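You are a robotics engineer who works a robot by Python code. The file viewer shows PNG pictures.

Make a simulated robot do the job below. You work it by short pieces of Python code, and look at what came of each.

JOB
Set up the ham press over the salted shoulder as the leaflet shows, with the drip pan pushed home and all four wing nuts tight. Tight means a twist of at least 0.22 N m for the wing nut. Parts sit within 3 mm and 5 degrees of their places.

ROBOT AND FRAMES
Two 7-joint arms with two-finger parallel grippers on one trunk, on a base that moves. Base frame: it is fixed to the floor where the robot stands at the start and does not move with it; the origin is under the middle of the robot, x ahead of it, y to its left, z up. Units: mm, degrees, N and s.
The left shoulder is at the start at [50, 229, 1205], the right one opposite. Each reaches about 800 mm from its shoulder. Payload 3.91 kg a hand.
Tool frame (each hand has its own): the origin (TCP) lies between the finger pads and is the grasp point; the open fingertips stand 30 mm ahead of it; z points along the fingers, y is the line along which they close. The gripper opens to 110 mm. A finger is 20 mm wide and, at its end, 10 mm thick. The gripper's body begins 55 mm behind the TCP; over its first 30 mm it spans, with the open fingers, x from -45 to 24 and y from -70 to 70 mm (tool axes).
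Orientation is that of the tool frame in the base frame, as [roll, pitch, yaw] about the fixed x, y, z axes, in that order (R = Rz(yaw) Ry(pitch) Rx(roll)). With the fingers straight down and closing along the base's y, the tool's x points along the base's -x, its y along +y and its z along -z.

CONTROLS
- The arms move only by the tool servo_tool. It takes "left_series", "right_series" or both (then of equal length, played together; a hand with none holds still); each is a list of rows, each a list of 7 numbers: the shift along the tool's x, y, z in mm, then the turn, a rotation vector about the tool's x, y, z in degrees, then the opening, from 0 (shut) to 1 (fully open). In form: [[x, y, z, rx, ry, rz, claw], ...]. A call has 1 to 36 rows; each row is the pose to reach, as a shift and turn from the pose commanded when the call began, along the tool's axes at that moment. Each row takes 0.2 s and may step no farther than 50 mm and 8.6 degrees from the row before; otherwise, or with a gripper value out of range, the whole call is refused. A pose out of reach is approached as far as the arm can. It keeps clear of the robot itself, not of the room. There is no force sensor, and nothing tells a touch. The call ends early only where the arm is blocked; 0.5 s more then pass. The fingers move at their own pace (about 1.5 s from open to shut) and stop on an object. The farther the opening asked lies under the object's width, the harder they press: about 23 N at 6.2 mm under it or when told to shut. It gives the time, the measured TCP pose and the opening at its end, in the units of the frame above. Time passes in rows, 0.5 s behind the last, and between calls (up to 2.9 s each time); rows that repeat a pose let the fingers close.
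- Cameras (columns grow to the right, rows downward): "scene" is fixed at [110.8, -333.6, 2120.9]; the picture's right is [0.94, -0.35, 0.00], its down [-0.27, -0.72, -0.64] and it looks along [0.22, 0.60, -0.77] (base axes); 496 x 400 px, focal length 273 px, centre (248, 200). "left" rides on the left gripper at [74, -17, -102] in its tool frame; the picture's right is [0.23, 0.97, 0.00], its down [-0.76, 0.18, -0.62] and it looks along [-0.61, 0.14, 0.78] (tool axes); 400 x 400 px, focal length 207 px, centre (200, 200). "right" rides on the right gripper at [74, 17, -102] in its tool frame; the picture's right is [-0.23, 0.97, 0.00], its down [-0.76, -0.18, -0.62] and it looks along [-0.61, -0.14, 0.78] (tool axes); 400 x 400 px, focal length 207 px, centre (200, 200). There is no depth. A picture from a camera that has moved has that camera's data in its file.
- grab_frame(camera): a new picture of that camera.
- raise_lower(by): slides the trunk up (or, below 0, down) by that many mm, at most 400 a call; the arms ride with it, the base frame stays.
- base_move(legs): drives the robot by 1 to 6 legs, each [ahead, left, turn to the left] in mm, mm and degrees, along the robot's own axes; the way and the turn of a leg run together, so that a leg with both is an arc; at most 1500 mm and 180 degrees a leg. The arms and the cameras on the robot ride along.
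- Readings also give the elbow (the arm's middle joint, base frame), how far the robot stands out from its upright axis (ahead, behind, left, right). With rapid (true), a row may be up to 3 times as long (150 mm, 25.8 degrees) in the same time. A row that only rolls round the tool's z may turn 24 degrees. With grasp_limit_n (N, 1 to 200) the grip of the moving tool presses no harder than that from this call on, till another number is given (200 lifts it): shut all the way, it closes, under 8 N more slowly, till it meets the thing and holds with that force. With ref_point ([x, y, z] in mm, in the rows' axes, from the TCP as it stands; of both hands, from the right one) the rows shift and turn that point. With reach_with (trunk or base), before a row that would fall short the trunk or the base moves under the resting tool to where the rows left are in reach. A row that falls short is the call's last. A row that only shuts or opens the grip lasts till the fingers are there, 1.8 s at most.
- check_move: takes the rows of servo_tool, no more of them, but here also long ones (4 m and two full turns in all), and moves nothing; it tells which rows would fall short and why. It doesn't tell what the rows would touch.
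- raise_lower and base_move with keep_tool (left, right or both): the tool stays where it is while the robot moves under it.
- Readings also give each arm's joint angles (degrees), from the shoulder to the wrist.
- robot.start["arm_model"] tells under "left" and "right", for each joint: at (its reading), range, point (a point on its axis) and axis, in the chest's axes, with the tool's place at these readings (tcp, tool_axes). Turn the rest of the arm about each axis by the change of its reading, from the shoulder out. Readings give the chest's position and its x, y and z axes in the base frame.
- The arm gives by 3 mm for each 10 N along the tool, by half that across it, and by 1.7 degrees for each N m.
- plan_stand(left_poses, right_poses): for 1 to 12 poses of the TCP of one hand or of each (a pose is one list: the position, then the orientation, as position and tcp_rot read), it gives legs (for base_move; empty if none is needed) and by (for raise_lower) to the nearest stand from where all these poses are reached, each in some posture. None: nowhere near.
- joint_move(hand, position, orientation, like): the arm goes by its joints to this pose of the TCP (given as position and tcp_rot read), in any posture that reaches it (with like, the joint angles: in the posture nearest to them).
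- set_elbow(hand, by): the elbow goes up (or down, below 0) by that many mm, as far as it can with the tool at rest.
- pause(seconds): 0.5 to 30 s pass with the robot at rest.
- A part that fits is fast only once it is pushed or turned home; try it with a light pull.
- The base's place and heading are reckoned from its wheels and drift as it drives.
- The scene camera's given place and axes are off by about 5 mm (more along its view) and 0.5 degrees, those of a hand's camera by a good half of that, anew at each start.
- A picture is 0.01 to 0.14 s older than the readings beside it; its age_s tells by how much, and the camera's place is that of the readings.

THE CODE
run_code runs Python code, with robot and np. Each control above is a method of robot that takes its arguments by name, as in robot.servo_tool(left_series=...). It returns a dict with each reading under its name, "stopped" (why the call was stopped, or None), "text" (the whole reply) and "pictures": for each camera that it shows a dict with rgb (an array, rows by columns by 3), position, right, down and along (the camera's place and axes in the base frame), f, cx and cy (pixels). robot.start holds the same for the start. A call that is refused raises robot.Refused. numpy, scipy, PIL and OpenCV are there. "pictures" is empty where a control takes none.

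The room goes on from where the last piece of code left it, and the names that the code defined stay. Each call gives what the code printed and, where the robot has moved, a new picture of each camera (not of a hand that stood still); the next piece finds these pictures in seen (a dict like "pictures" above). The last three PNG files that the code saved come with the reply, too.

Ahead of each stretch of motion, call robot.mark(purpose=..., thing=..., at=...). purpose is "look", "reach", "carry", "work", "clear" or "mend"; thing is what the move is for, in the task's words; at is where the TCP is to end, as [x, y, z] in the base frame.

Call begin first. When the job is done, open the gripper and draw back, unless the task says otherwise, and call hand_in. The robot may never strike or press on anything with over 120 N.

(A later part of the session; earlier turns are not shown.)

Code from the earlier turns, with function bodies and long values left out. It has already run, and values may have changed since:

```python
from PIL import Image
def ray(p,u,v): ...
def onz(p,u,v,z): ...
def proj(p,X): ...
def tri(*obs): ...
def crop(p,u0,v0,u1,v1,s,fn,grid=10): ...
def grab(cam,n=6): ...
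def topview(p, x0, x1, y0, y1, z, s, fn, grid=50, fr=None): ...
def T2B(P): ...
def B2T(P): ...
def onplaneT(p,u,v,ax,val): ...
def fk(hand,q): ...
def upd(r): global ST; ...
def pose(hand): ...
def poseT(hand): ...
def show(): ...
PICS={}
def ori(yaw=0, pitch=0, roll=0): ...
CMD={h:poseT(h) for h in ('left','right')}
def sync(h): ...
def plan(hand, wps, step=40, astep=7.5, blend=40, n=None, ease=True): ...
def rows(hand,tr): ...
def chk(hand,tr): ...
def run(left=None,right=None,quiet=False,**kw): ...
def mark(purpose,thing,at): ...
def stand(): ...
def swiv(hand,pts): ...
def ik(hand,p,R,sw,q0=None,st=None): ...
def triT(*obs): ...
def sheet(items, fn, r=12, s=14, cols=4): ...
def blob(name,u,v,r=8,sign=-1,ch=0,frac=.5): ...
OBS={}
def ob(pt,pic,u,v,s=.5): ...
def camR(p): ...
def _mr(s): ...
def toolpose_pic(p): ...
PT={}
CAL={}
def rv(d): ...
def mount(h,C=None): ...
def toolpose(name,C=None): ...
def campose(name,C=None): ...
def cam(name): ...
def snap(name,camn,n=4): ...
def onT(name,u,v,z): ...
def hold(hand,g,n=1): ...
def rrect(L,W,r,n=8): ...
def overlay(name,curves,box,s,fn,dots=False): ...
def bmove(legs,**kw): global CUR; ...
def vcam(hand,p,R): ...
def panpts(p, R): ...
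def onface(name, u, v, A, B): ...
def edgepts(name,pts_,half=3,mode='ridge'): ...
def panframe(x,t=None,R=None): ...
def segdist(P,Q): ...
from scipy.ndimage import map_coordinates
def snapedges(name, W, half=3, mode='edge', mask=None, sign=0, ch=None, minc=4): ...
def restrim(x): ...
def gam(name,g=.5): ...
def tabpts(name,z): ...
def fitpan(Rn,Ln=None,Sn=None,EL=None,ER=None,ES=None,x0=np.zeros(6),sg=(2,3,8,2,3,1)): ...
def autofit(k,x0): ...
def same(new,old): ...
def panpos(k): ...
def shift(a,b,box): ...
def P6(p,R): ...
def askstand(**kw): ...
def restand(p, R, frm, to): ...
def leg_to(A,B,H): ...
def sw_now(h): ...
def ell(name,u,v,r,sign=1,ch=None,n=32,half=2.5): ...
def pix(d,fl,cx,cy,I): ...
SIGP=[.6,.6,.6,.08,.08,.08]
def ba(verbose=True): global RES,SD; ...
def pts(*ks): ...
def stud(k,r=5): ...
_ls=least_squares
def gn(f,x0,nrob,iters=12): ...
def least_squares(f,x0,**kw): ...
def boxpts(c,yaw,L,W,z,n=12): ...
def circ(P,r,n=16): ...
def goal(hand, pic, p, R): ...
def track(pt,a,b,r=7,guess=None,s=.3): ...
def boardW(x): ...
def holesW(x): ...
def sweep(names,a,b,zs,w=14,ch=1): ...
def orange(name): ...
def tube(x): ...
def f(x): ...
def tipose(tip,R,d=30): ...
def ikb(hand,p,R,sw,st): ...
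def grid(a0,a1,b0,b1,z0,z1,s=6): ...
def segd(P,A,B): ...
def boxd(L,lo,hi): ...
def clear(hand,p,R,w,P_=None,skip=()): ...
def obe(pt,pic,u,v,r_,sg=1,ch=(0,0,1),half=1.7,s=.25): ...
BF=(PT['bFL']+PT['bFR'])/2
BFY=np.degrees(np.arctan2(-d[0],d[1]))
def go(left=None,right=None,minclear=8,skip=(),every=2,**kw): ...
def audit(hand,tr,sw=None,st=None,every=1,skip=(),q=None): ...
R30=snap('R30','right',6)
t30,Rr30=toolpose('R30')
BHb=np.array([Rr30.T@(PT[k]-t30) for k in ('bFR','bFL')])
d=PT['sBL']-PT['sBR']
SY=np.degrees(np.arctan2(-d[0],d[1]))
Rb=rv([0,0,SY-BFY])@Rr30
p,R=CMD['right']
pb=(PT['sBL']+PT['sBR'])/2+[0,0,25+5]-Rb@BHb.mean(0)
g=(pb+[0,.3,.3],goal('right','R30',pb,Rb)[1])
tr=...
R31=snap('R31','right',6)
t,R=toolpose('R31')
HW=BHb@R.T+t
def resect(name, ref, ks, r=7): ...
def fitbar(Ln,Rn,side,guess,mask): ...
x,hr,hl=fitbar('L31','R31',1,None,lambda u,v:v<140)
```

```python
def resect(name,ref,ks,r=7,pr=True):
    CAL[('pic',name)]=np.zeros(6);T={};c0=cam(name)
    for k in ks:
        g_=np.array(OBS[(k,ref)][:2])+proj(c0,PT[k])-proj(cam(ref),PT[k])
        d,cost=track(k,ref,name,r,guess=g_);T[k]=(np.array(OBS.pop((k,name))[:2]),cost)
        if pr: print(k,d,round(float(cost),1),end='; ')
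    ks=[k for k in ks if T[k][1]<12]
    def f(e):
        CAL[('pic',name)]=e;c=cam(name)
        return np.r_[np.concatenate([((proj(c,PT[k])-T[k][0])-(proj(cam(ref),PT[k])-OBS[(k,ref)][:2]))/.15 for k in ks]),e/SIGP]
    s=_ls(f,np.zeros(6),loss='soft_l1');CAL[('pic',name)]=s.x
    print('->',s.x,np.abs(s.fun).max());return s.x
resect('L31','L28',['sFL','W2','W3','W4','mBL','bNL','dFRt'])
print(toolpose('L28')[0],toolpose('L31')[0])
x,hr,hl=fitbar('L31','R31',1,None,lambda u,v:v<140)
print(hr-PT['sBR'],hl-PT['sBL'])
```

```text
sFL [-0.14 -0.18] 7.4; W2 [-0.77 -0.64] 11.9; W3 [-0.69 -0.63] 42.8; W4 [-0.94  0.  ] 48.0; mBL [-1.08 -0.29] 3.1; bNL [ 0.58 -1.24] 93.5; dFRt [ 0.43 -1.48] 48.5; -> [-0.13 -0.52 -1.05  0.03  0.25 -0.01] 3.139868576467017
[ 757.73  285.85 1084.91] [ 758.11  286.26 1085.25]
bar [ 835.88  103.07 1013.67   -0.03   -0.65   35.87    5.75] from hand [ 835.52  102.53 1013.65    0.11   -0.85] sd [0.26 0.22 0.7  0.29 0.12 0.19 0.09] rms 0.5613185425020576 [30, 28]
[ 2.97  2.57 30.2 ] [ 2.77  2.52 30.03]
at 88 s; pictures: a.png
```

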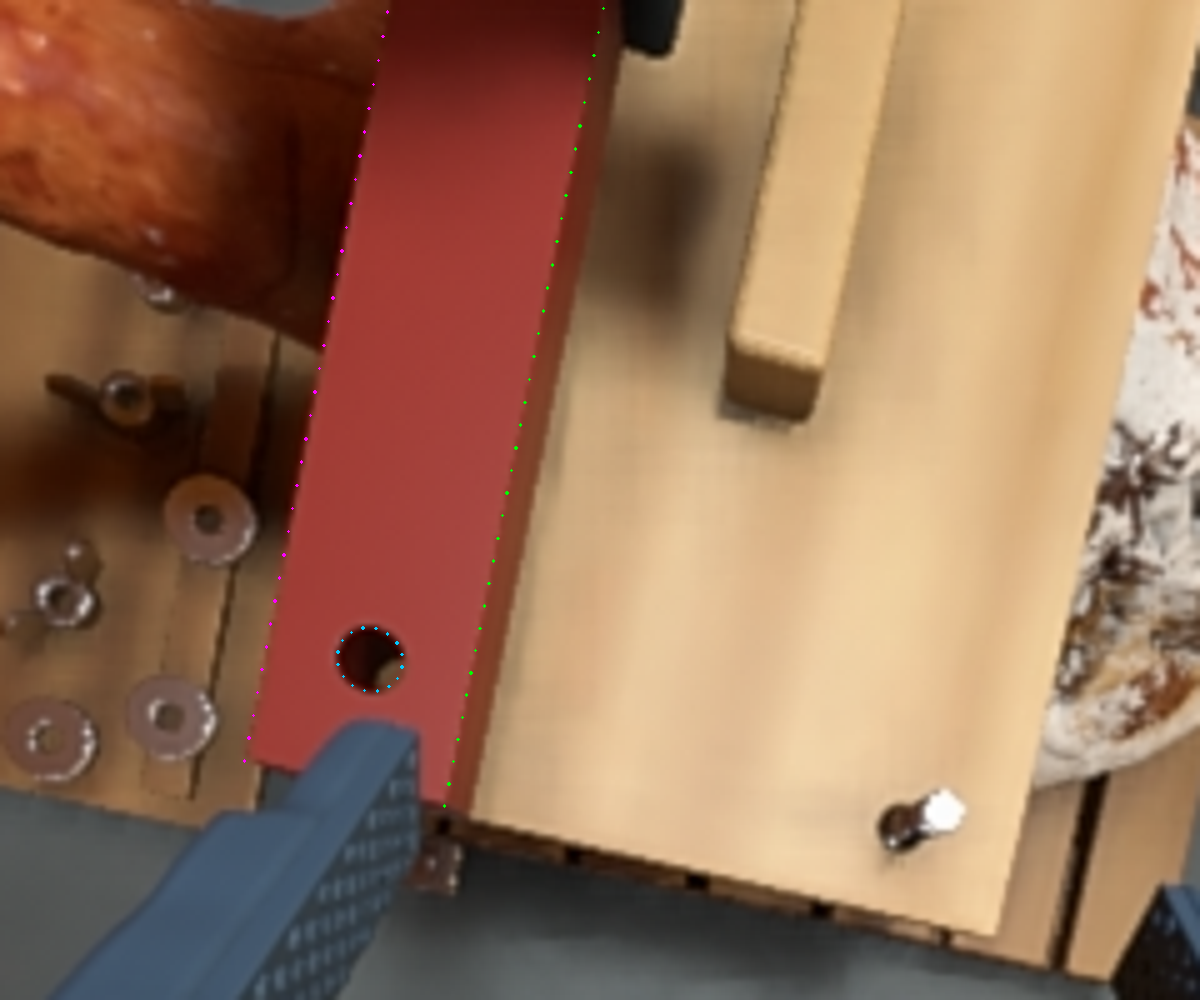

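```python
def track(pt,a,b,r=7,guess=None,s=.3):
    u,v=OBS[(pt,a)][:2]
    A=PICS[a]['rgb'].astype(float).mean(2);B_=PICS[b]['rgb'].astype(float).mean(2)
    from scipy.ndimage import spline_filter
    Bs=spline_filter(B_,3)
    yy,xx=np.mgrid[-r:r+1,-r:r+1];t=map_coordinates(A,[yy+v-.5,xx+u-.5],order=3,mode='nearest')
    def f(x):
        w=map_coordinates(Bs,[yy+x[1]-.5,xx+x[0]-.5],order=3,prefilter=False,mode='nearest');return ((w-w.mean())/w.std()-(t-t.mean())/t.std()).ravel()
    q=_ls(f,np.array(guess if guess is not None else [u,v],float),diff_step=1e-4);ob(pt,b,q.x[0],q.x[1],s);return q.x-[u,v],q.cost
def shift(a,b,box):
    u0,v0,u1,v1=box
    A=PICS[a]['rgb'].astype(float).mean(2);B_=PICS[b]['rgb'].astype(float).mean(2)
    yy,xx=np.mgrid[v0:v1,u0:u1];t=A[v0:v1,u0:u1]
    def f(x):
        w=map_coordinates(B_,[yy+x[1]-100,xx+x[0]-100],order=3)
        return ((w-w.mean())/w.std()-(t-t.mean())/t.std()).ravel()
    return _ls(f,[100.1,100.1],diff_step=1e-4).x-100
resect('L31','L28',['sFL','W2','W3','W4','mBL','bNL','dFRt'],r=5)
print(toolpose('L28')[0],toolpose('L31')[0])
x,hr,hl=fitbar('L31','R31',1,None,lambda u,v:v<140)
print(hr-PT['sBR'],hl-PT['sBL'])
print('leaflet',shift('S0','S31',(380,225,425,270)),'pan check',shift('L16','L17',(110,112,134,129)),shift('L17','L18',(110,112,134,129)),shift('L17','L18',(186,100,230,155)))
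```

```text
sFL [-0.2  -0.21] 6.3; W2 [-0.92 -0.61] 2.6; W3 [-1.   -0.38] 8.7; W4 [-1.09  0.19] 28.0; mBL [-1.08 -0.38] 2.6; bNL [ 0.42 -1.36] 9.7; dFRt [ 0.52 -1.5 ] 16.2; -> [-1.12 -1.19 -3.07  0.18  0.01 -0.06] 5.115761032382984
[ 757.73  285.85 1084.91] [ 757.12  285.59 1083.24]
bar [ 834.45  102.85 1013.64   -0.02   -0.72   35.59    5.69] from hand [ 835.52  102.53 1013.65    0.11   -0.85] sd [0.26 0.21 0.69 0.28 0.11 0.19 0.09] rms 0.5373596616933587 [30, 28]
[ 1.4   2.35 30.16] [ 1.51  2.3  30.03]
leaflet [-0.  0.] pan check [1.6  0.16] [0.22 0.08] [0.08 0.01]
at 88 s; pictures: a.png
```

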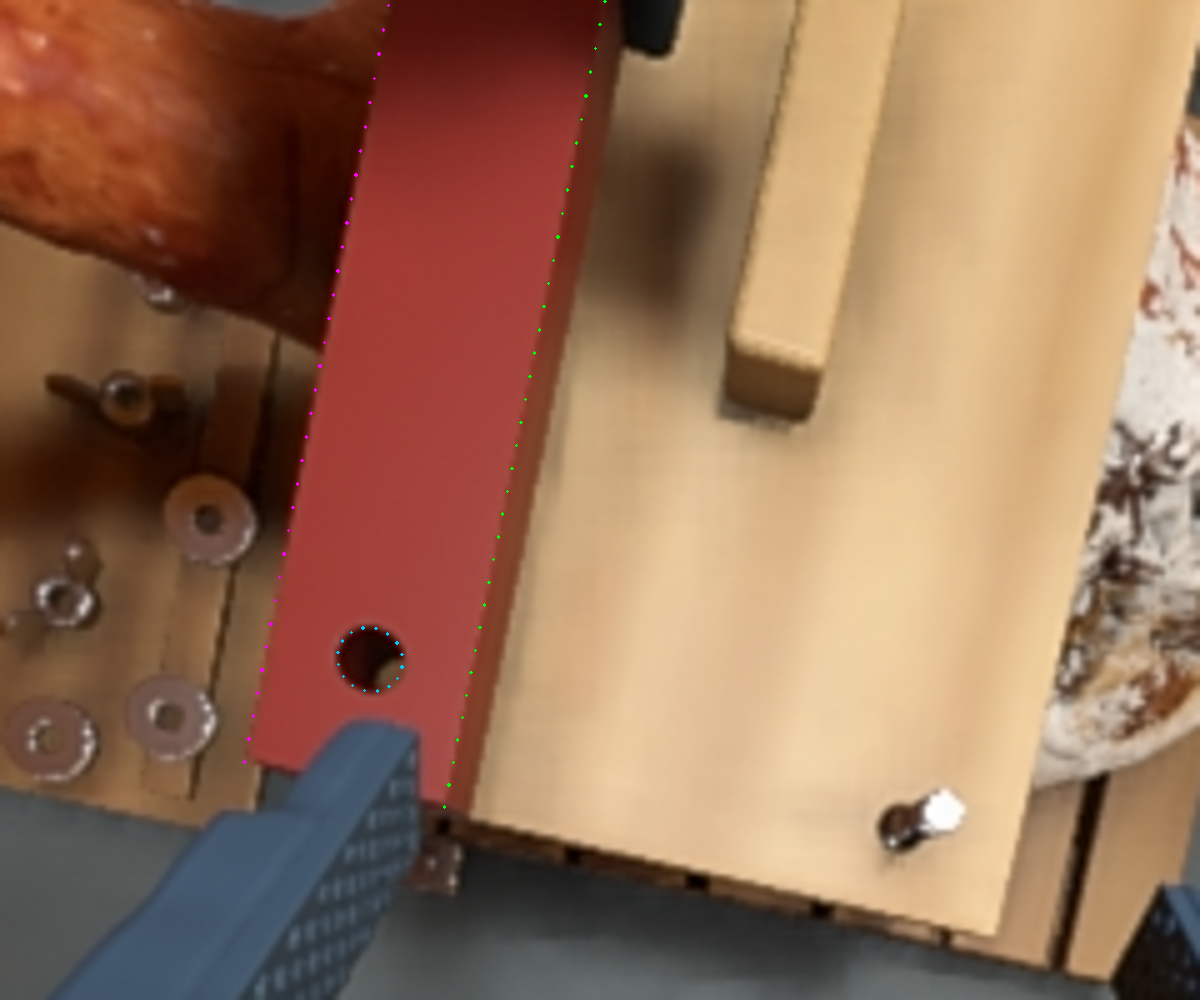

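```python
p,R=CMD['right']
tr=plan('right',[(p+[-2,-2,-1],None),(p+[-2,-2,-10.5],None)],step=3.5,blend=.5,n=6)
r=run(right=tr)
R32=snap('R32','right',6);L32=snap('L32','left',6)
resect('L32','L28',['sFL','W2','W3','mBL','bNL'],r=5)
x,hr,hl=fitbar('L32','R32',1,None,lambda u,v:v<140)
print(hr-PT['sBR'],hl-PT['sBL'],shift('R31','R32',(110,10,200,60)))
```

```text
t 89.7 stopped None base [313.89 104.  ] 27.7 chest z 1119.3 out [577.0, 295.0, 353.0, 530.0]
left [ 757.66  286.83 1086.  ] [-179.8  -35.   -89.2] w 108.3 elb [ 497.11  521.95 1156.  ] q [95.4, 13.6, -75.1, 71.0, -60.8, 87.2, -55.1]
right [ 832.6   96.3 1013.7] [179.9   0.   89.2] w 35.7 elb [ 755.61 -185.01 1130.4 ] q [91.4, 52.4, -76.7, 102.9, -85.9, 103.8, -10.4]
right err [ 1.61 -1.31  0.47] [-0.2, -0.03, -0.02]
sFL [-0.21 -0.02] 5.9; W2 [-0.02 -0.08] 2.8; W3 [0.01 0.06] 4.5; mBL [ 0.01 -0.11] 0.9; bNL [-0.02 -0.24] 5.9; -> [-0.2  -0.68 -0.6   0.06  0.01  0.04] 1.1398742358172853
bar [ 833.03   99.23 1003.06    0.02   -0.7    36.09    5.8 ] from hand [ 832.6    98.12 1003.03    0.15   -0.84] sd [0.25 0.23 0.7  0.27 0.11 0.19 0.1 ] rms 0.6601485611466623 [32, 29]
[ 0.01 -1.27 19.46] [ 0.03 -1.33 19.57] [1.1  3.54]
at 90 s; pictures: scene, right, a.png
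```

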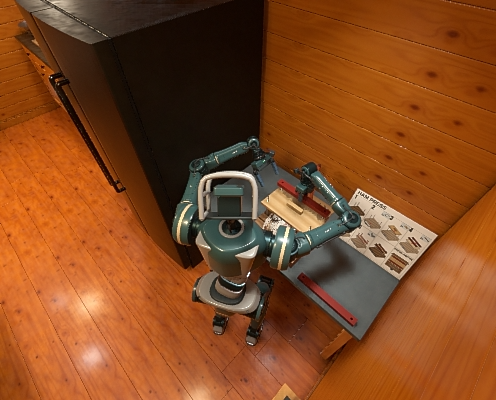

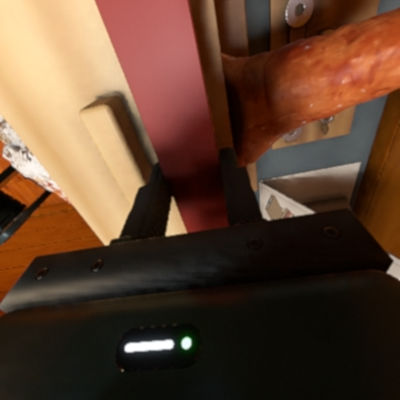

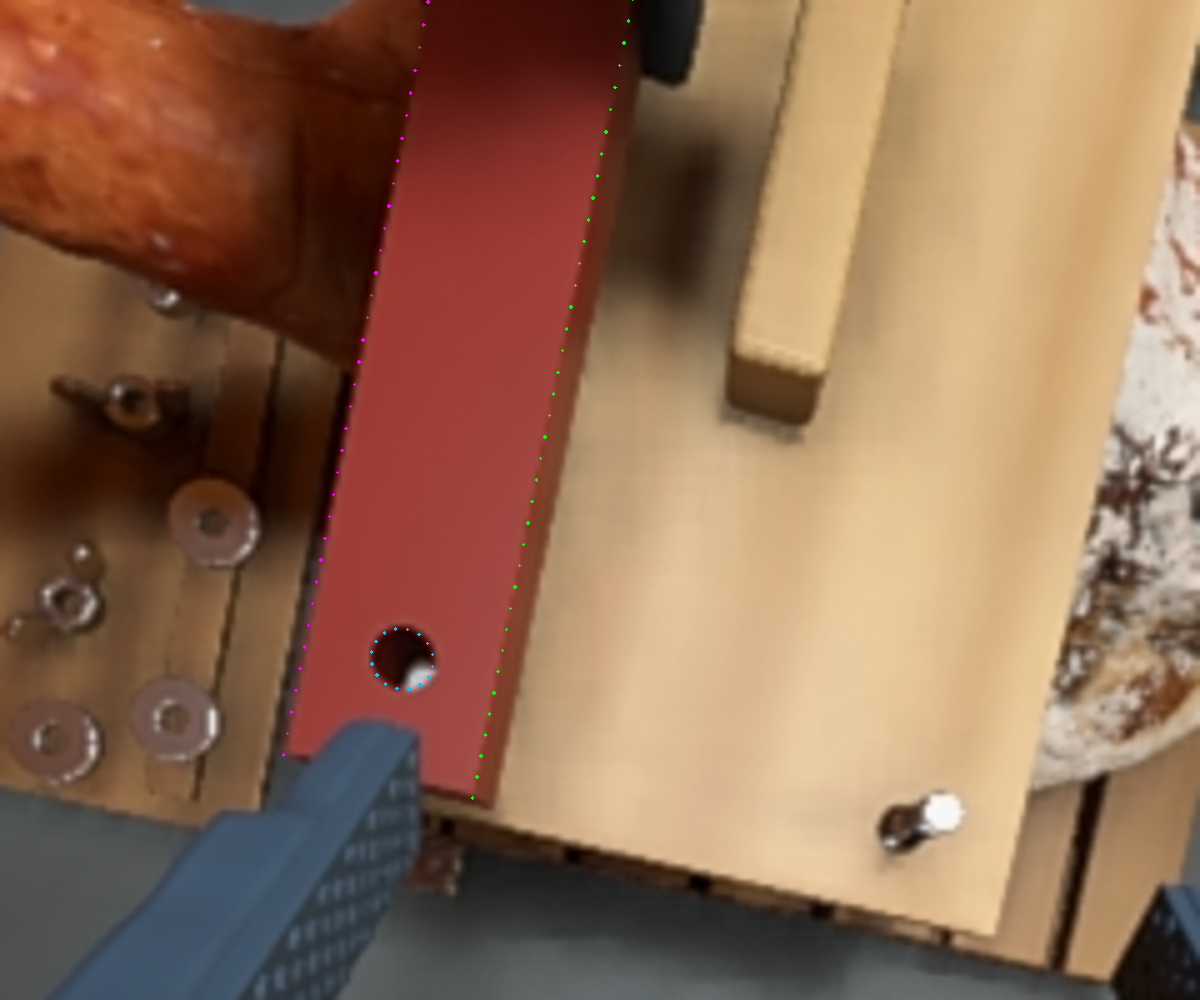

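```python
p,R=CMD['right']
r=run(right=plan('right',[(p+[0,1,-8],None),(p+[0,1,-37],None)],step=8,blend=3))
R33=snap('R33','right',4);L33=snap('L33','left',6)
crop(L33,40,0,280,200,5,'a.png',0)
Image.fromarray(np.hstack([R32['rgb'],R33['rgb']])[:260]).resize((1600,520),Image.BICUBIC).save('b.png')
```

```text
t 91.4 stopped None base [313.89 104.  ] 27.7 chest z 1119.3 out [577.0, 295.0, 353.0, 532.0]
left [ 757.28  286.46 1086.4 ] [-179.8  -35.   -89.2] w 108.3 elb [ 497.11  521.95 1156.  ] q [95.4, 13.6, -75.1, 71.0, -60.8, 87.2, -55.1]
right [829.7   98.61 977.  ] [179.9   0.1  89.2] w 35.7 elb [ 755.63 -186.66 1116.3 ] q [87.6, 53.1, -78.2, 104.5, -89.0, 99.9, -10.2]
right err [-1.29 -0.    0.77] [-0.3, -0.03, -0.02]
at 91 s; pictures: scene, right, a.png, b.png
```

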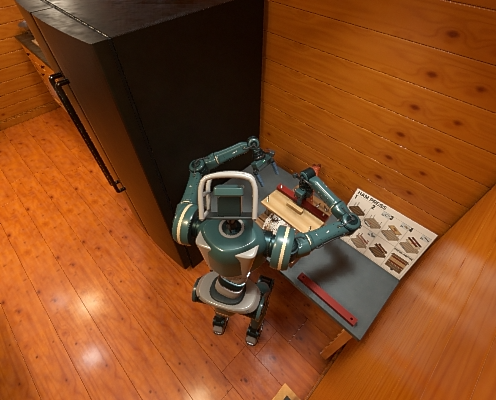

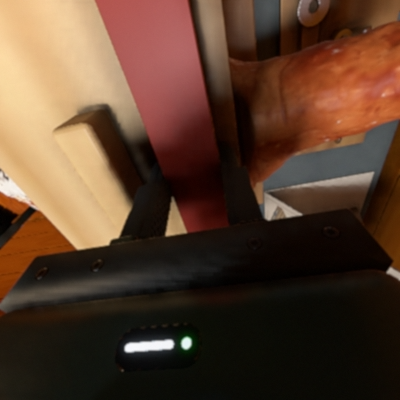

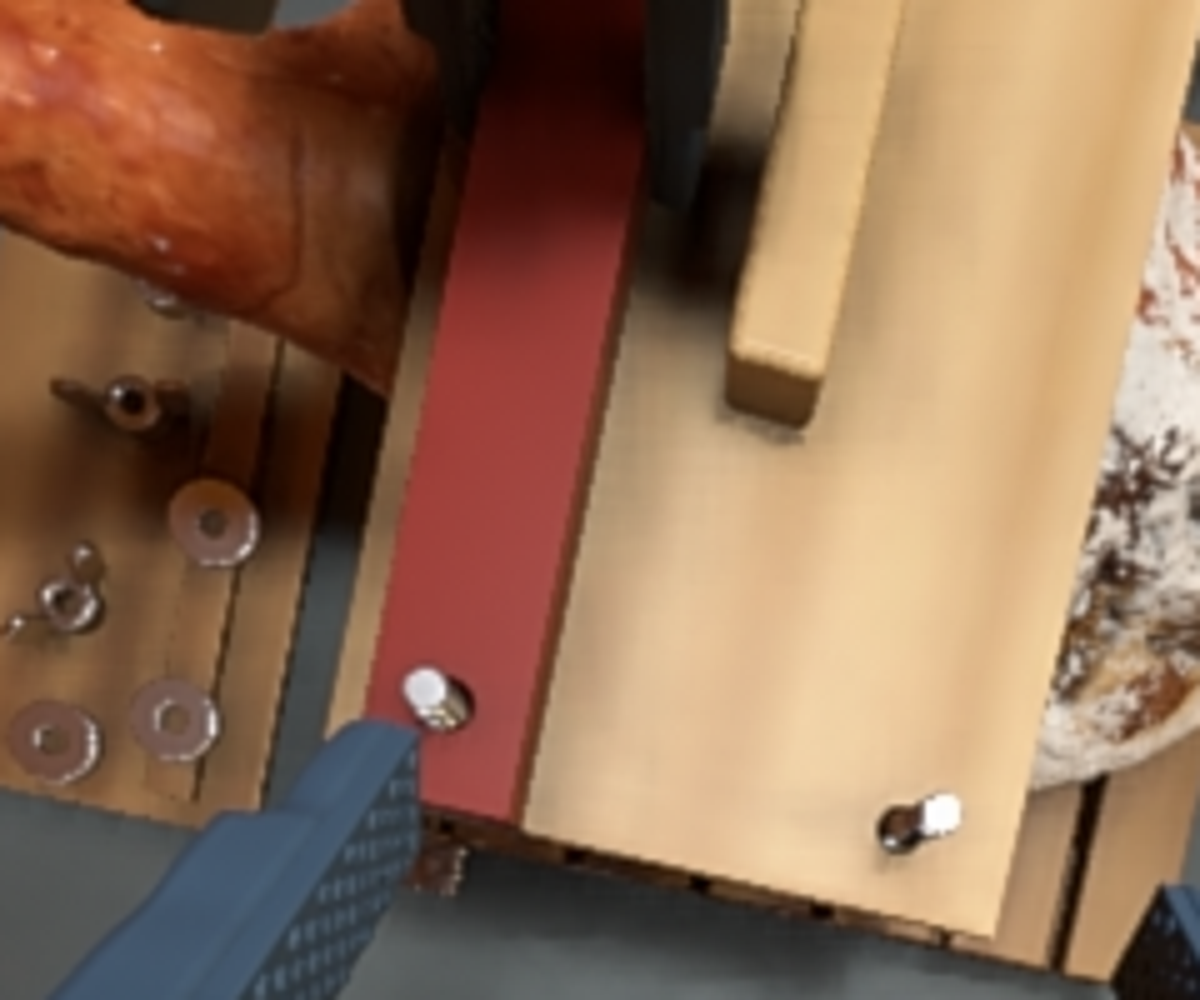

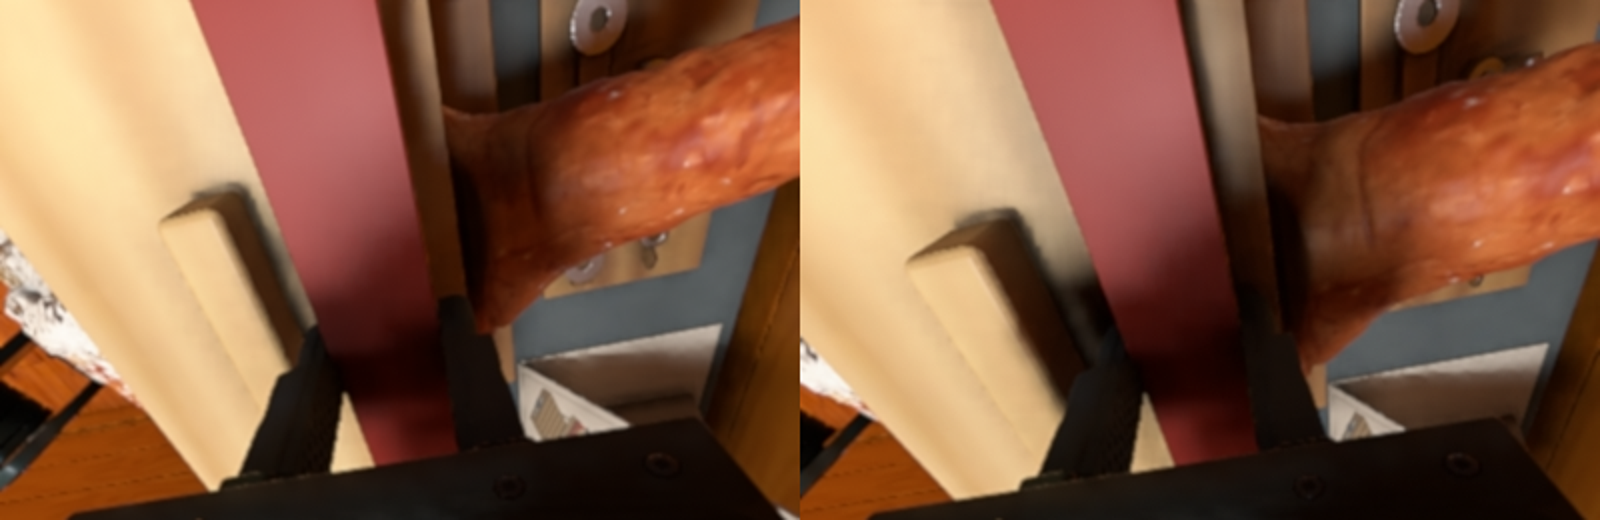

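```python
BN=(PT['bNL']+PT['bNR'])/2;d=PT['bNL']-PT['bNR'];BNY=np.degrees(np.arctan2(-d[0],d[1]));print(BN,BNY,stand(),sw_now('right'))
def ikall(hand,p,R,sw,st=None):
    out=[]
    for q0 in ([90,60,-90,100,-90,90,-60],[90,130,-90,100,-90,90,-60],[-30,40,30,100,-90,90,-60],[0,130,-30,100,-90,90,-60],[140,130,-130,100,-90,90,-60]):
        o=ik(hand,p,R,sw,np.array(q0,float),st)
        if o[2]<1 and not any(np.abs(o[0]-k[0]).max()<3 for k in out): out.append(o)
    return out
for z in (1119,1200):
  st=stand();st[2]=z
  for sw in (-40,-20,0,20,40):
    print(z,sw,[(o[0].round().tolist(),o[1][3].round().tolist(),round(o[3])) for o in ikall('right',[BN[0],BN[1],796],ori(-90+BNY),sw,st) if o[3]>-15])
p,R=CMD['right']
tr=plan('right',[(p+[0,0,55],None,.45),([760,-130,1035],None),([600,-270,940],ori(-90+BNY)),([BN[0],BN[1],796],None)],step=35,blend=60)
print(chk('right',tr))
```

```text
[ 564.3  -284.69  785.02] -1.7205137684053011 [ 316.24  105.78 1119.3    27.7 ] -7.3593585076560935
1119 -40 [([-45.0, 2.0, 70.0, 136.0, -135.0, 111.0, -103.0], [292.0, -197.0, 894.0], 4)]
1119 -20 [([-61.0, 9.0, 63.0, 136.0, -125.0, 96.0, -91.0], [266.0, -254.0, 965.0], 5)]
1119 0 [([-78.0, 18.0, 59.0, 136.0, -118.0, 80.0, -81.0], [270.0, -303.0, 1047.0], -12)]
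1119 20 [([86.0, 152.0, -123.0, 136.0, -114.0, 63.0, -73.0], [305.0, -339.0, 1128.0], -5)]
1119 40 [([67.0, 142.0, -121.0, 136.0, -112.0, 46.0, -64.0], [366.0, -356.0, 1200.0], 5)]
1200 -40 [([-42.0, -3.0, 61.0, 125.0, -145.0, 98.0, -109.0], [289.0, -166.0, 963.0], 17)]
1200 -20 [([-57.0, 6.0, 52.0, 125.0, -136.0, 86.0, -95.0], [270.0, -234.0, 1021.0], 9)]
1200 0 [([110.0, 162.0, -135.0, 125.0, -130.0, 73.0, -83.0], [281.0, -295.0, 1086.0], -15), ([-70.0, 18.0, 45.0, 125.0, -130.0, 73.0, -83.0], [281.0, -295.0, 1086.0], -4)]
1200 20 [([97.0, 149.0, -140.0, 125.0, -126.0, 59.0, -71.0], [321.0, -344.0, 1152.0], -2)]
1200 40 [([83.0, 135.0, -141.0, 125.0, -126.0, 44.0, -57.0], [384.0, -373.0, 1210.0], 6)]
right hand would fall short: row 17, 18, 19, 20, 21, 22 (row 17: joint 2, 4 at its end (1 is at the shoulder); short by 28.0 mm and 0.0 degrees; another posture of the arm reaches the last pose; with reach_with the robot looks for a place from which the rows are in reach)
at 91 s; pictures: scene
```

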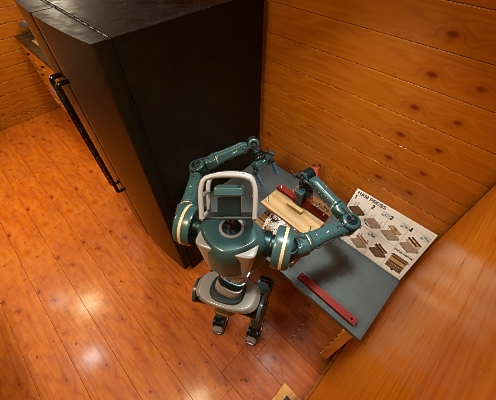

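```python
for mid,pit in (([700,-290,870],0),([720,-300,850],0),([700,-290,870],-12)):
    pg,Rg=tipose([BN[0],BN[1],766],ori(-90+BNY,pit))
    tr=plan('right',[(p+[0,0,58],None,.45),([800,-150,1035],None),(mid,Rg,.5),(pg+[8,0,42],None),(pg,None)],step=35,blend=50)
    print(len(tr),chk('right',tr))
for sw in (10,40): audit('right',tr,sw=sw)
```

```text
23 every row is in reach
24 every row is in reach
23 every row is in reach
right joint margin -153 end q [ 275.   22. -300.  127.  -99.   70.  -91.] elbow [ 282. -321. 1087.] [(16, ('fing', 'board'), [831.0, 99.0, 988.0]), (18, ('fing', 'shank'), [831.0, 99.0, 988.0]), (21, ('fing', 'studs'), [812.0, -50.0, 1035.0]), (33, ('fing', 'ham'), [831.0, 99.0, 988.0])]
right joint margin -154 end q [ 249.   36. -301.  127.  -87.   43.  -89.] elbow [ 355. -353. 1197.] [(16, ('fing', 'board'), [831.0, 99.0, 988.0]), (18, ('fing', 'shank'), [831.0, 99.0, 988.0]), (21, ('fing', 'studs'), [812.0, -50.0, 1035.0]), (33, ('fing', 'ham'), [831.0, 99.0, 988.0])]
at 91 s; pictures: scene
```

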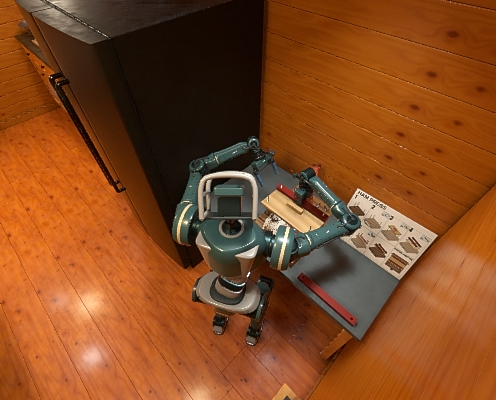

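```python
mark('clear','red bar',p+[0,0,58])
r=run(right=hold('right',.44),quiet=True)
mark('reach','red bar',[BN[0],BN[1],796])
Rg=ori(-90+BNY)
tr=plan('right',[(p+[0,0,58],None,.45),([800,-150,1035],None),([700,-290,870],Rg,.5),([BN[0]+6,BN[1],842],None),([BN[0],BN[1],830],None)],step=35,blend=50)
print(chk('right',tr))
r=run(right=tr)
R34=snap('R34','right',6);L34=snap('L34','left',6)
overlay('R34',[boxpts(BN,BNY,36,330,785.4,40)],(0,0,400,260),4,'a.png');crop(L34,40,0,280,200,4,'b.png',0)
```

```text
every row is in reach
t 96.8 stopped None base [313.89 104.  ] 27.7 chest z 1119.7 out [577.0, 295.0, 353.0, 510.0]
left [ 757.63  286.51 1085.8 ] [-179.8  -35.   -89.2] w 108.3 elb [ 495.83  520.11 1154.9 ] q [95.6, 13.7, -75.6, 71.0, -60.5, 86.9, -55.3]
right [ 565.46 -283.96  829.  ] [-179.9    0.1   88.4] w 54.7 elb [ 363.69 -342.56 1237.9 ] q [60.0, 145.4, -113.5, 138.4, -104.7, 44.9, -66.9]
right err [ 1.15  0.73 -1.  ] [-0.1, 0.1, 0.12]
at 97 s; pictures: scene, right, a.png, b.png
```

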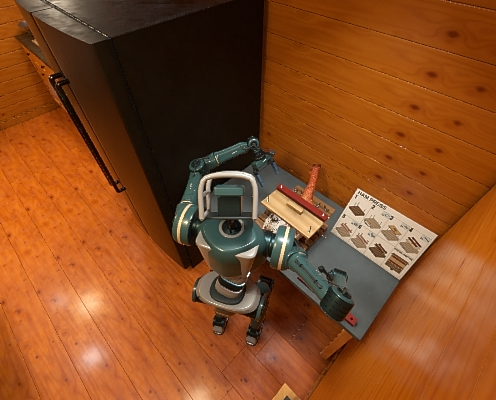

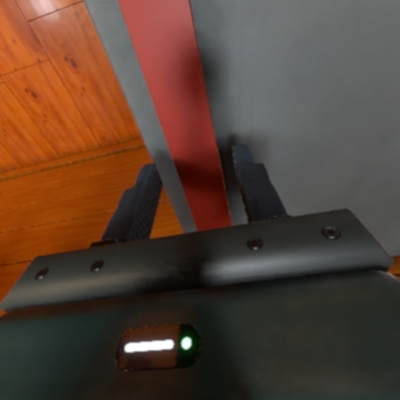

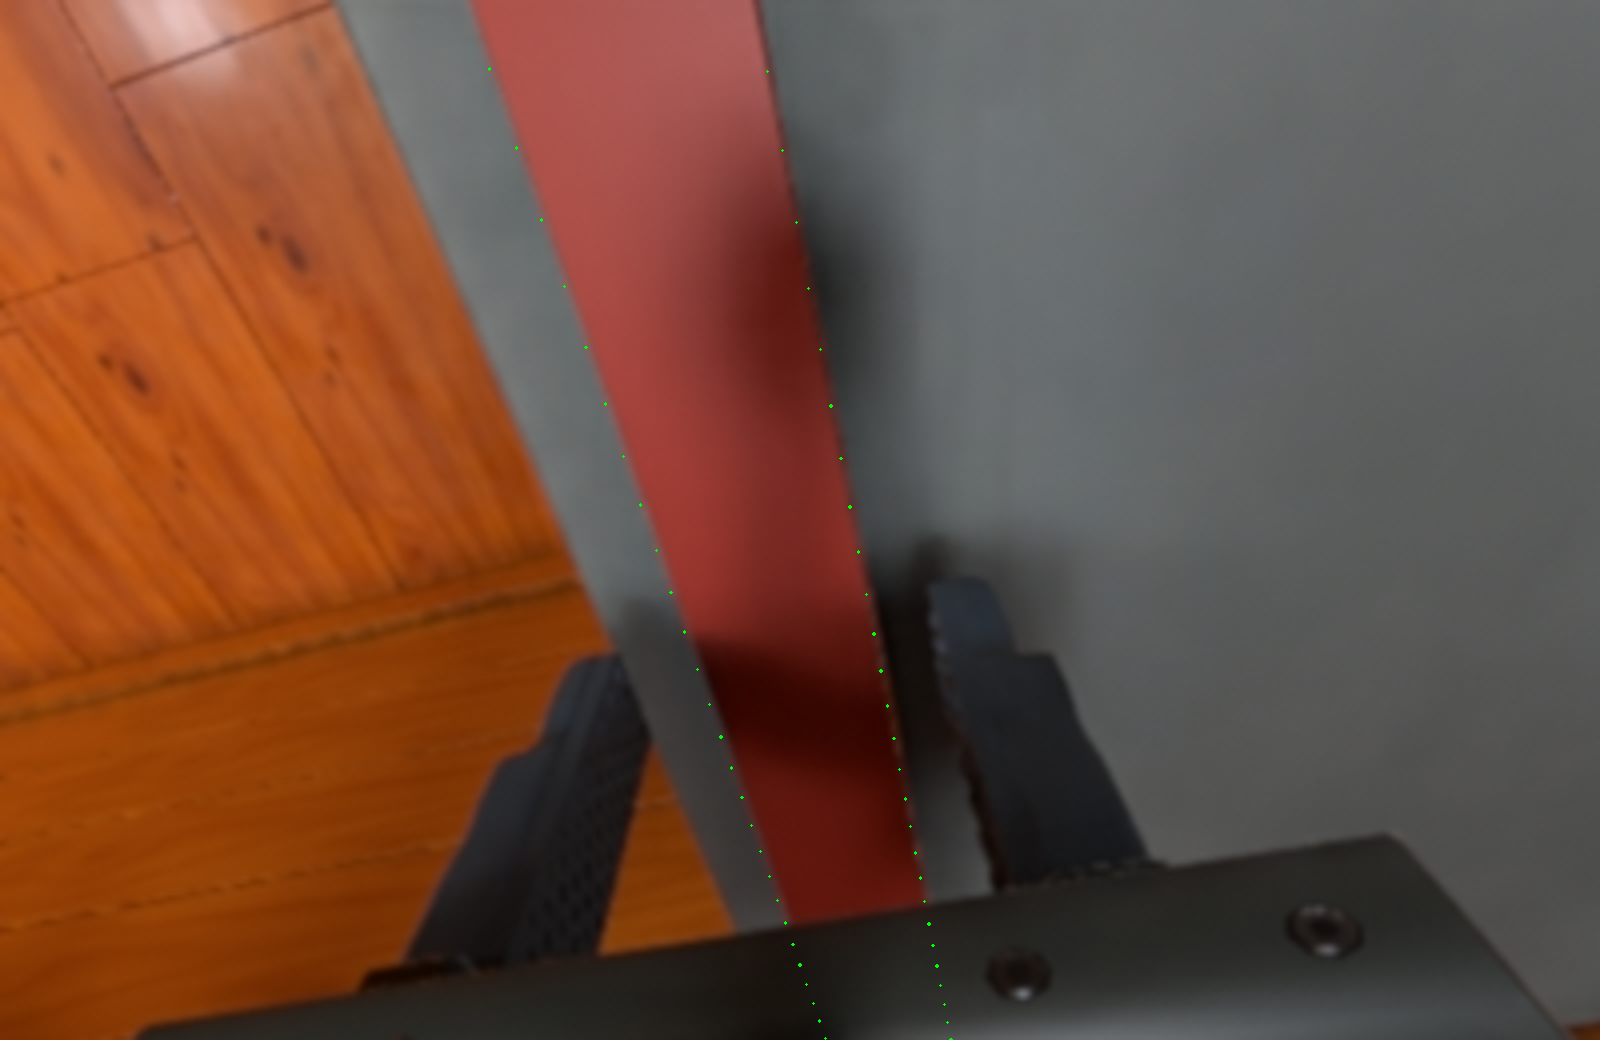

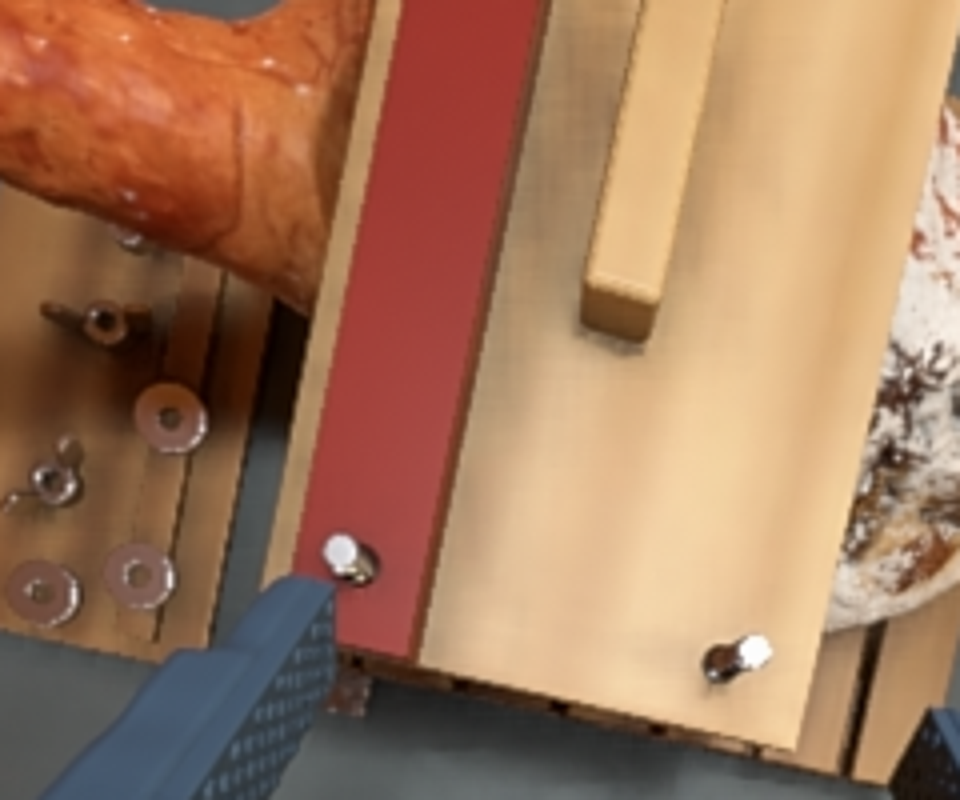

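```python
g=goal('right','R34',[BN[0]+.7,BN[1],796],ori(-90+BNY))
tr=plan('right',[(g[0],g[1],.42)],step=11)
r=run(right=tr+[(g[0],g[1],0.)]*2)
R35=snap('R35','right',6)
t30,Rr30=toolpose('R35')
BHb=np.array([Rr30.T@(PT[k]-t30) for k in ('bNR','bNL')]);print(BHb)
BHb[:,1]-=BHb[:,1].mean()
Rb=rv([0,0,SY-BNY])@Rr30
pb=(PT['sFL']+PT['sFR'])/2+[0,0,25+5]-Rb@BHb.mean(0)
g=(pb,goal('right','R35',pb,Rb)[1]);print(pb)
p,R=CMD['right']
mark('carry','red bar',pb)
tr=plan('right',[(p+[8,0,32],None),([715,-290,900],None),([735,-272,1045],None),([728,-60,1048],g[1]),(g[0]+[0,0,14],g[1]),(g[0],g[1])],step=30,blend=50)
c=chk('right',tr);print(c,len(tr),[t[0].round().tolist() for t in tr if -260<t[0][1]<-170])
if c=='every row is in reach':
    r=run(right=tr)
    R36=snap('R36','right',6);L36=snap('L36','left',6)
    resect('L36','L28',['sBL','W2','W3','mBL'],r=4)
    x,hr,hl=fitbar('L36','R36',-1,None,lambda u,v:v<175)
    print(hr-PT['sFR'],hl-PT['sFL'])
```

```text
t 99.1 stopped None base [313.89 104.  ] 27.7 chest z 1118.4 out [577.0, 295.0, 353.0, 522.0]
left [ 757.5   286.46 1086.2 ] [-179.8  -35.   -89.2] w 108.3 elb [ 495.1   521.65 1154.7 ] q [95.8, 13.6, -75.5, 70.9, -60.4, 87.1, -55.2]
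right [ 564.08 -285.53  798.2 ] [-180.     0.1   88.1] w 35.9 elb [ 414.09 -353.99 1238.1 ] q [53.8, 137.0, -117.9, 135.4, -112.8, 34.8, -56.8]
right err [ 0.16 -0.42  1.34] [-0.1, 0.12, 0.04]
[[-140.76    0.46   12.5 ]
 [ 142.93   -0.66   12.36]]
[ 716.73  100.82 1026.  ]
every row is in reach 27 [[733.0, -256.0, 1037.0], [734.0, -233.0, 1045.0], [733.0, -205.0, 1046.0], [732.0, -176.0, 1046.0]]
t 105.0 stopped None base [313.85 103.91] 27.7 chest z 1119.6 out [577.0, 295.0, 353.0, 493.0]
left [ 757.45  286.6  1086.3 ] [-179.8  -35.   -89.2] w 108.3 elb [ 495.1   521.65 1154.7 ] q [95.8, 13.7, -75.6, 70.9, -60.4, 87.0, -55.3]
right [ 714.47   99.69 1025.3 ] [-179.9    0.2   89.2] w 35.9 elb [ 677.88 -178.81 1321.6 ] q [-31.1, 139.2, 41.5, 124.8, -55.6, 67.6, -3.1]
right err [-2.26 -1.13 -0.7 ] [-0.2, 0.22, 0.11]
sBL [ 0.04 -0.02] 21.0; W2 [-0.12  0.02] 0.8; W3 [-0.01  0.06] 8.0; mBL [-0.18  0.05] 0.6; -> [-0.02 -0.12 -0.4  -0.01  0.06  0.  ] 1.2390164161671655
bar [ 714.79  101.54 1012.55   -0.08   -0.69   35.71    5.5 ] from hand [ 714.88  101.13 1012.55   -0.13   -0.55] sd [0.24 0.22 0.7  0.24 0.1  0.2  0.11] rms 0.8521962185111723 [41, 39]
[-1.95 -0.33 29.19] [-1.98 -0.39 28.78]
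at 105 s; pictures: scene, right, a.png
```

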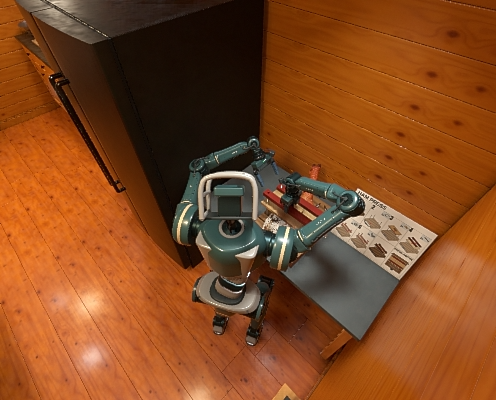

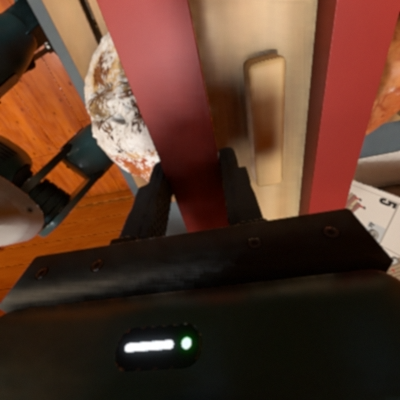

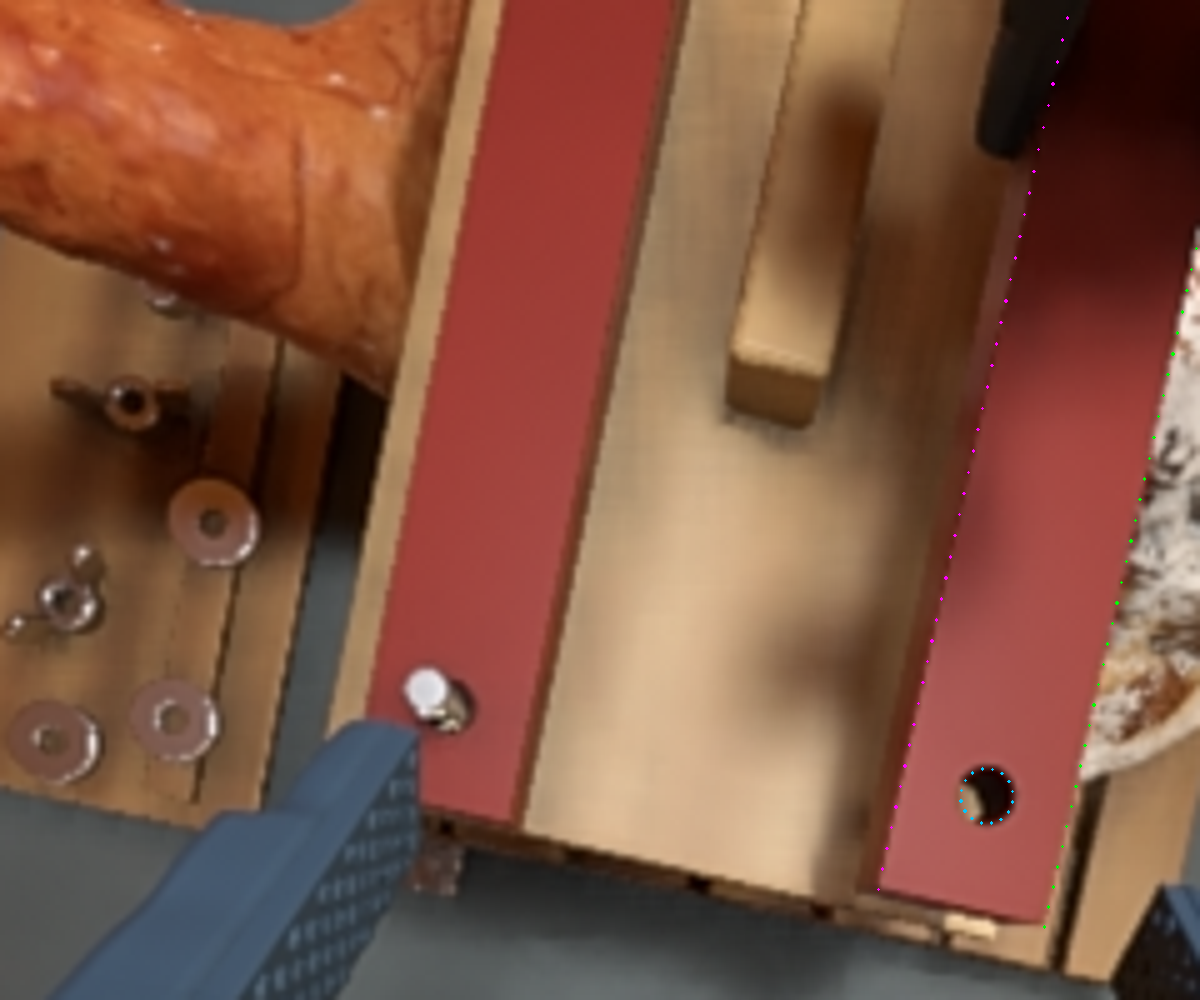

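```python
p,R=CMD['right']
tr=plan('right',[(p+[1.8,.35,-1],None),(p+[1.8,.35,-10],None)],step=3.5,blend=.5,n=6)
r=run(right=tr)
R37=snap('R37','right',6);L37=snap('L37','left',6)
resect('L37','L28',['W2','W3','mBL'],r=4)
x,hr,hl=fitbar('L37','R37',-1,None,lambda u,v:v<175)
print(hr-PT['sFR'],hl-PT['sFL'])
Image.fromarray(np.hstack([R36['rgb'],R37['rgb']])[:260]).resize((1600,520),Image.BICUBIC).save('b.png')
```

```text
t 106.3 stopped None base [313.85 103.91] 27.7 chest z 1119.9 out [576.0, 295.0, 353.0, 502.0]
left [ 756.4   285.98 1086.4 ] [-179.8  -35.   -89.3] w 108.3 elb [ 495.1   521.65 1154.7 ] q [95.7, 13.7, -75.6, 70.9, -60.4, 87.0, -55.3]
right [ 718.46  100.73 1022.6 ] [180.    0.1  89.2] w 35.9 elb [ 689.35 -181.62 1306.5 ] q [-34.9, 136.8, 45.0, 124.4, -58.7, 70.0, -1.6]
right err [-0.07 -0.44  6.6 ] [-0.1, 0.12, 0.11]
W2 [-0.19  0.34] 1.8; W3 [-0.07 -0.07] 5.5; mBL [0.1  0.37] 0.7; -> [-0.24  0.08 -0.13  0.    0.04 -0.01] 1.835722537654571
bar [ 719.19  101.99 1010.24   -0.     -0.61   35.43    5.26] from hand [ 718.84  101.82 1010.26   -0.02   -0.54] sd [0.23 0.22 0.7  0.23 0.09 0.19 0.11] rms 0.7255044131728677 [40, 37]
[ 2.65  0.13 26.68] [ 2.22  0.07 26.65]
at 106 s; pictures: scene, right, a.png, b.png
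```

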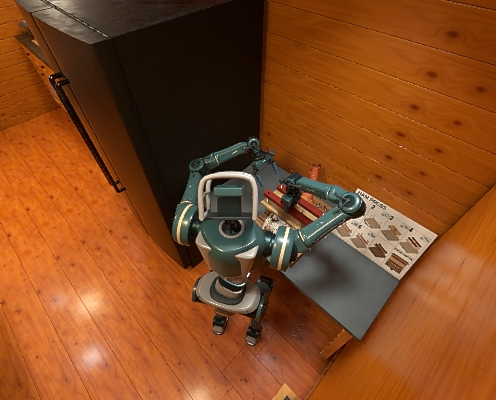

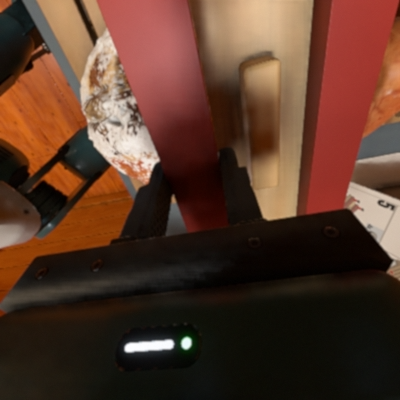

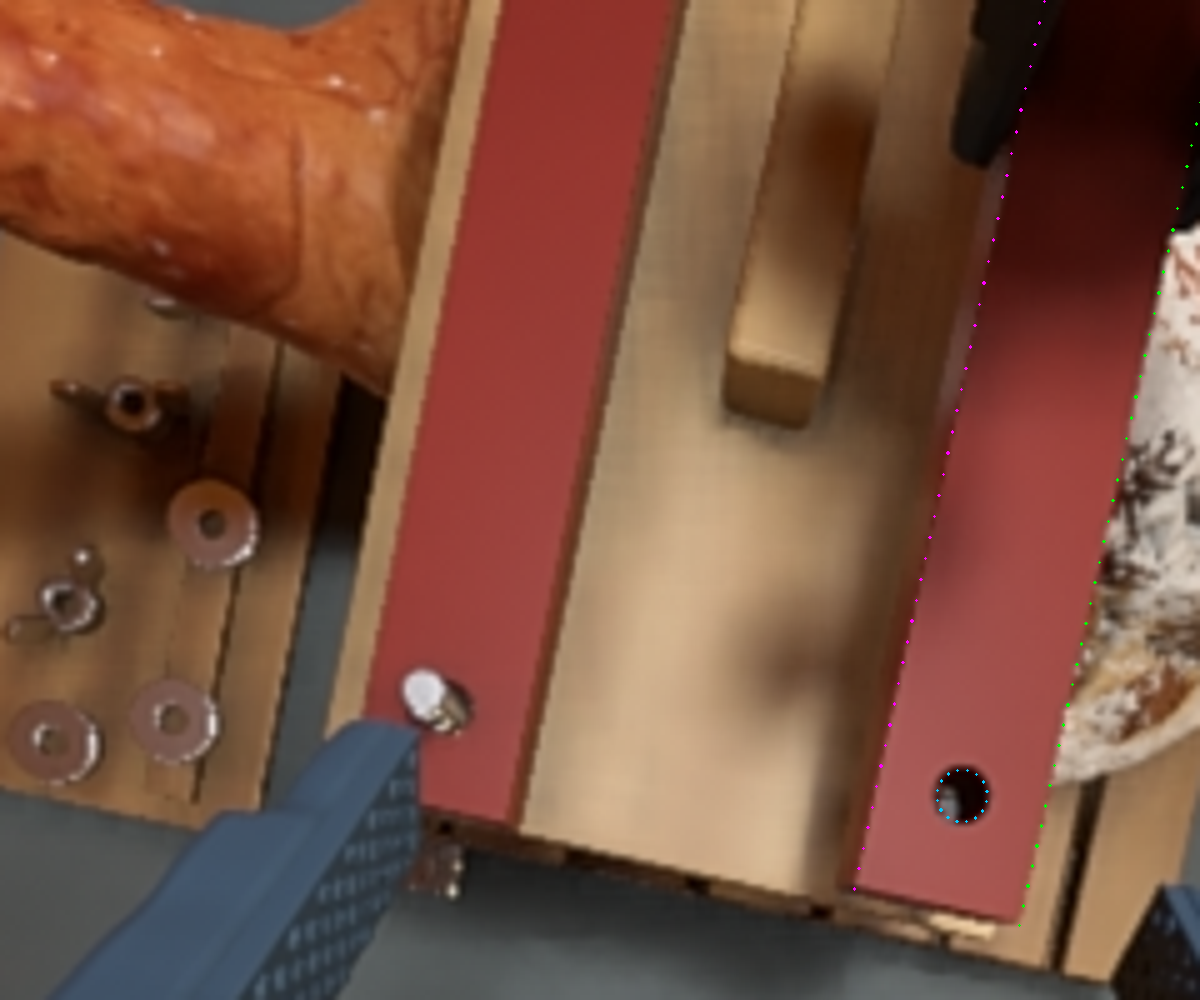

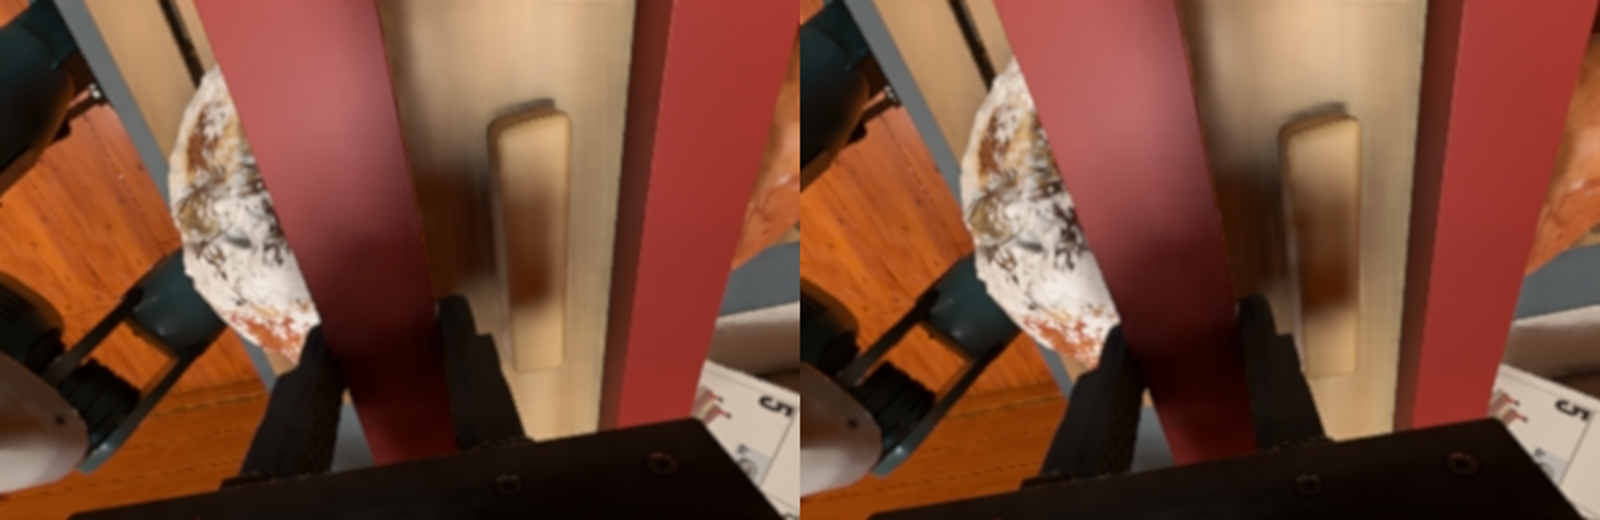

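```python
p,R=CMD['right']
mark('mend','red bar',p+[-2.4,0,3.5])
tr=plan('right',[(p+[-.3,0,4],None),(p+[-2.4,0,3.5],None)],step=1.5,blend=.2,n=5)
r=run(right=tr)
R38=snap('R38','right',6);L38=snap('L38','left',6)
resect('L38','L28',['W2','W3','mBL'],r=4)
x,hr,hl=fitbar('L38','R38',-1,None,lambda u,v:v<175)
print(hr-PT['sFR'],hl-PT['sFL'])
```

```text
t 107.7 stopped None base [313.89 104.  ] 27.7 chest z 1119.0 out [577.0, 295.0, 353.0, 501.0]
left [ 757.72  286.47 1086.4 ] [-179.7  -35.1  -89.2] w 108.3 elb [ 495.1   521.65 1154.7 ] q [95.8, 13.6, -75.6, 70.9, -60.4, 87.1, -55.3]
right [ 717.45  101.41 1018.  ] [-179.9    0.2   89.2] w 35.9 elb [ 689.67 -180.45 1307.8 ] q [-35.0, 137.1, 44.8, 124.8, -58.8, 69.5, -1.0]
right err [ 1.32  0.24 -1.5 ] [-0.2, 0.22, 0.11]
W2 [ 0.07 -0.04] 0.5; W3 [-0.    0.03] 1.6; mBL [-0.05  0.06] 0.1; -> [-0.16 -0.1  -0.5  -0.01  0.08 -0.01] 0.9552822787437801
bar [ 717.2   102.82 1006.37   -0.21   -0.62   35.67    5.55] from hand [ 717.57  102.75 1006.33   -0.18   -0.57] sd [0.22 0.22 0.69 0.23 0.09 0.19 0.11] rms 0.9310361432500017 [42, 39]
[ 0.63  0.95 23.31] [ 0.25  0.89 22.28]
at 108 s; pictures: scene, right, a.png
```

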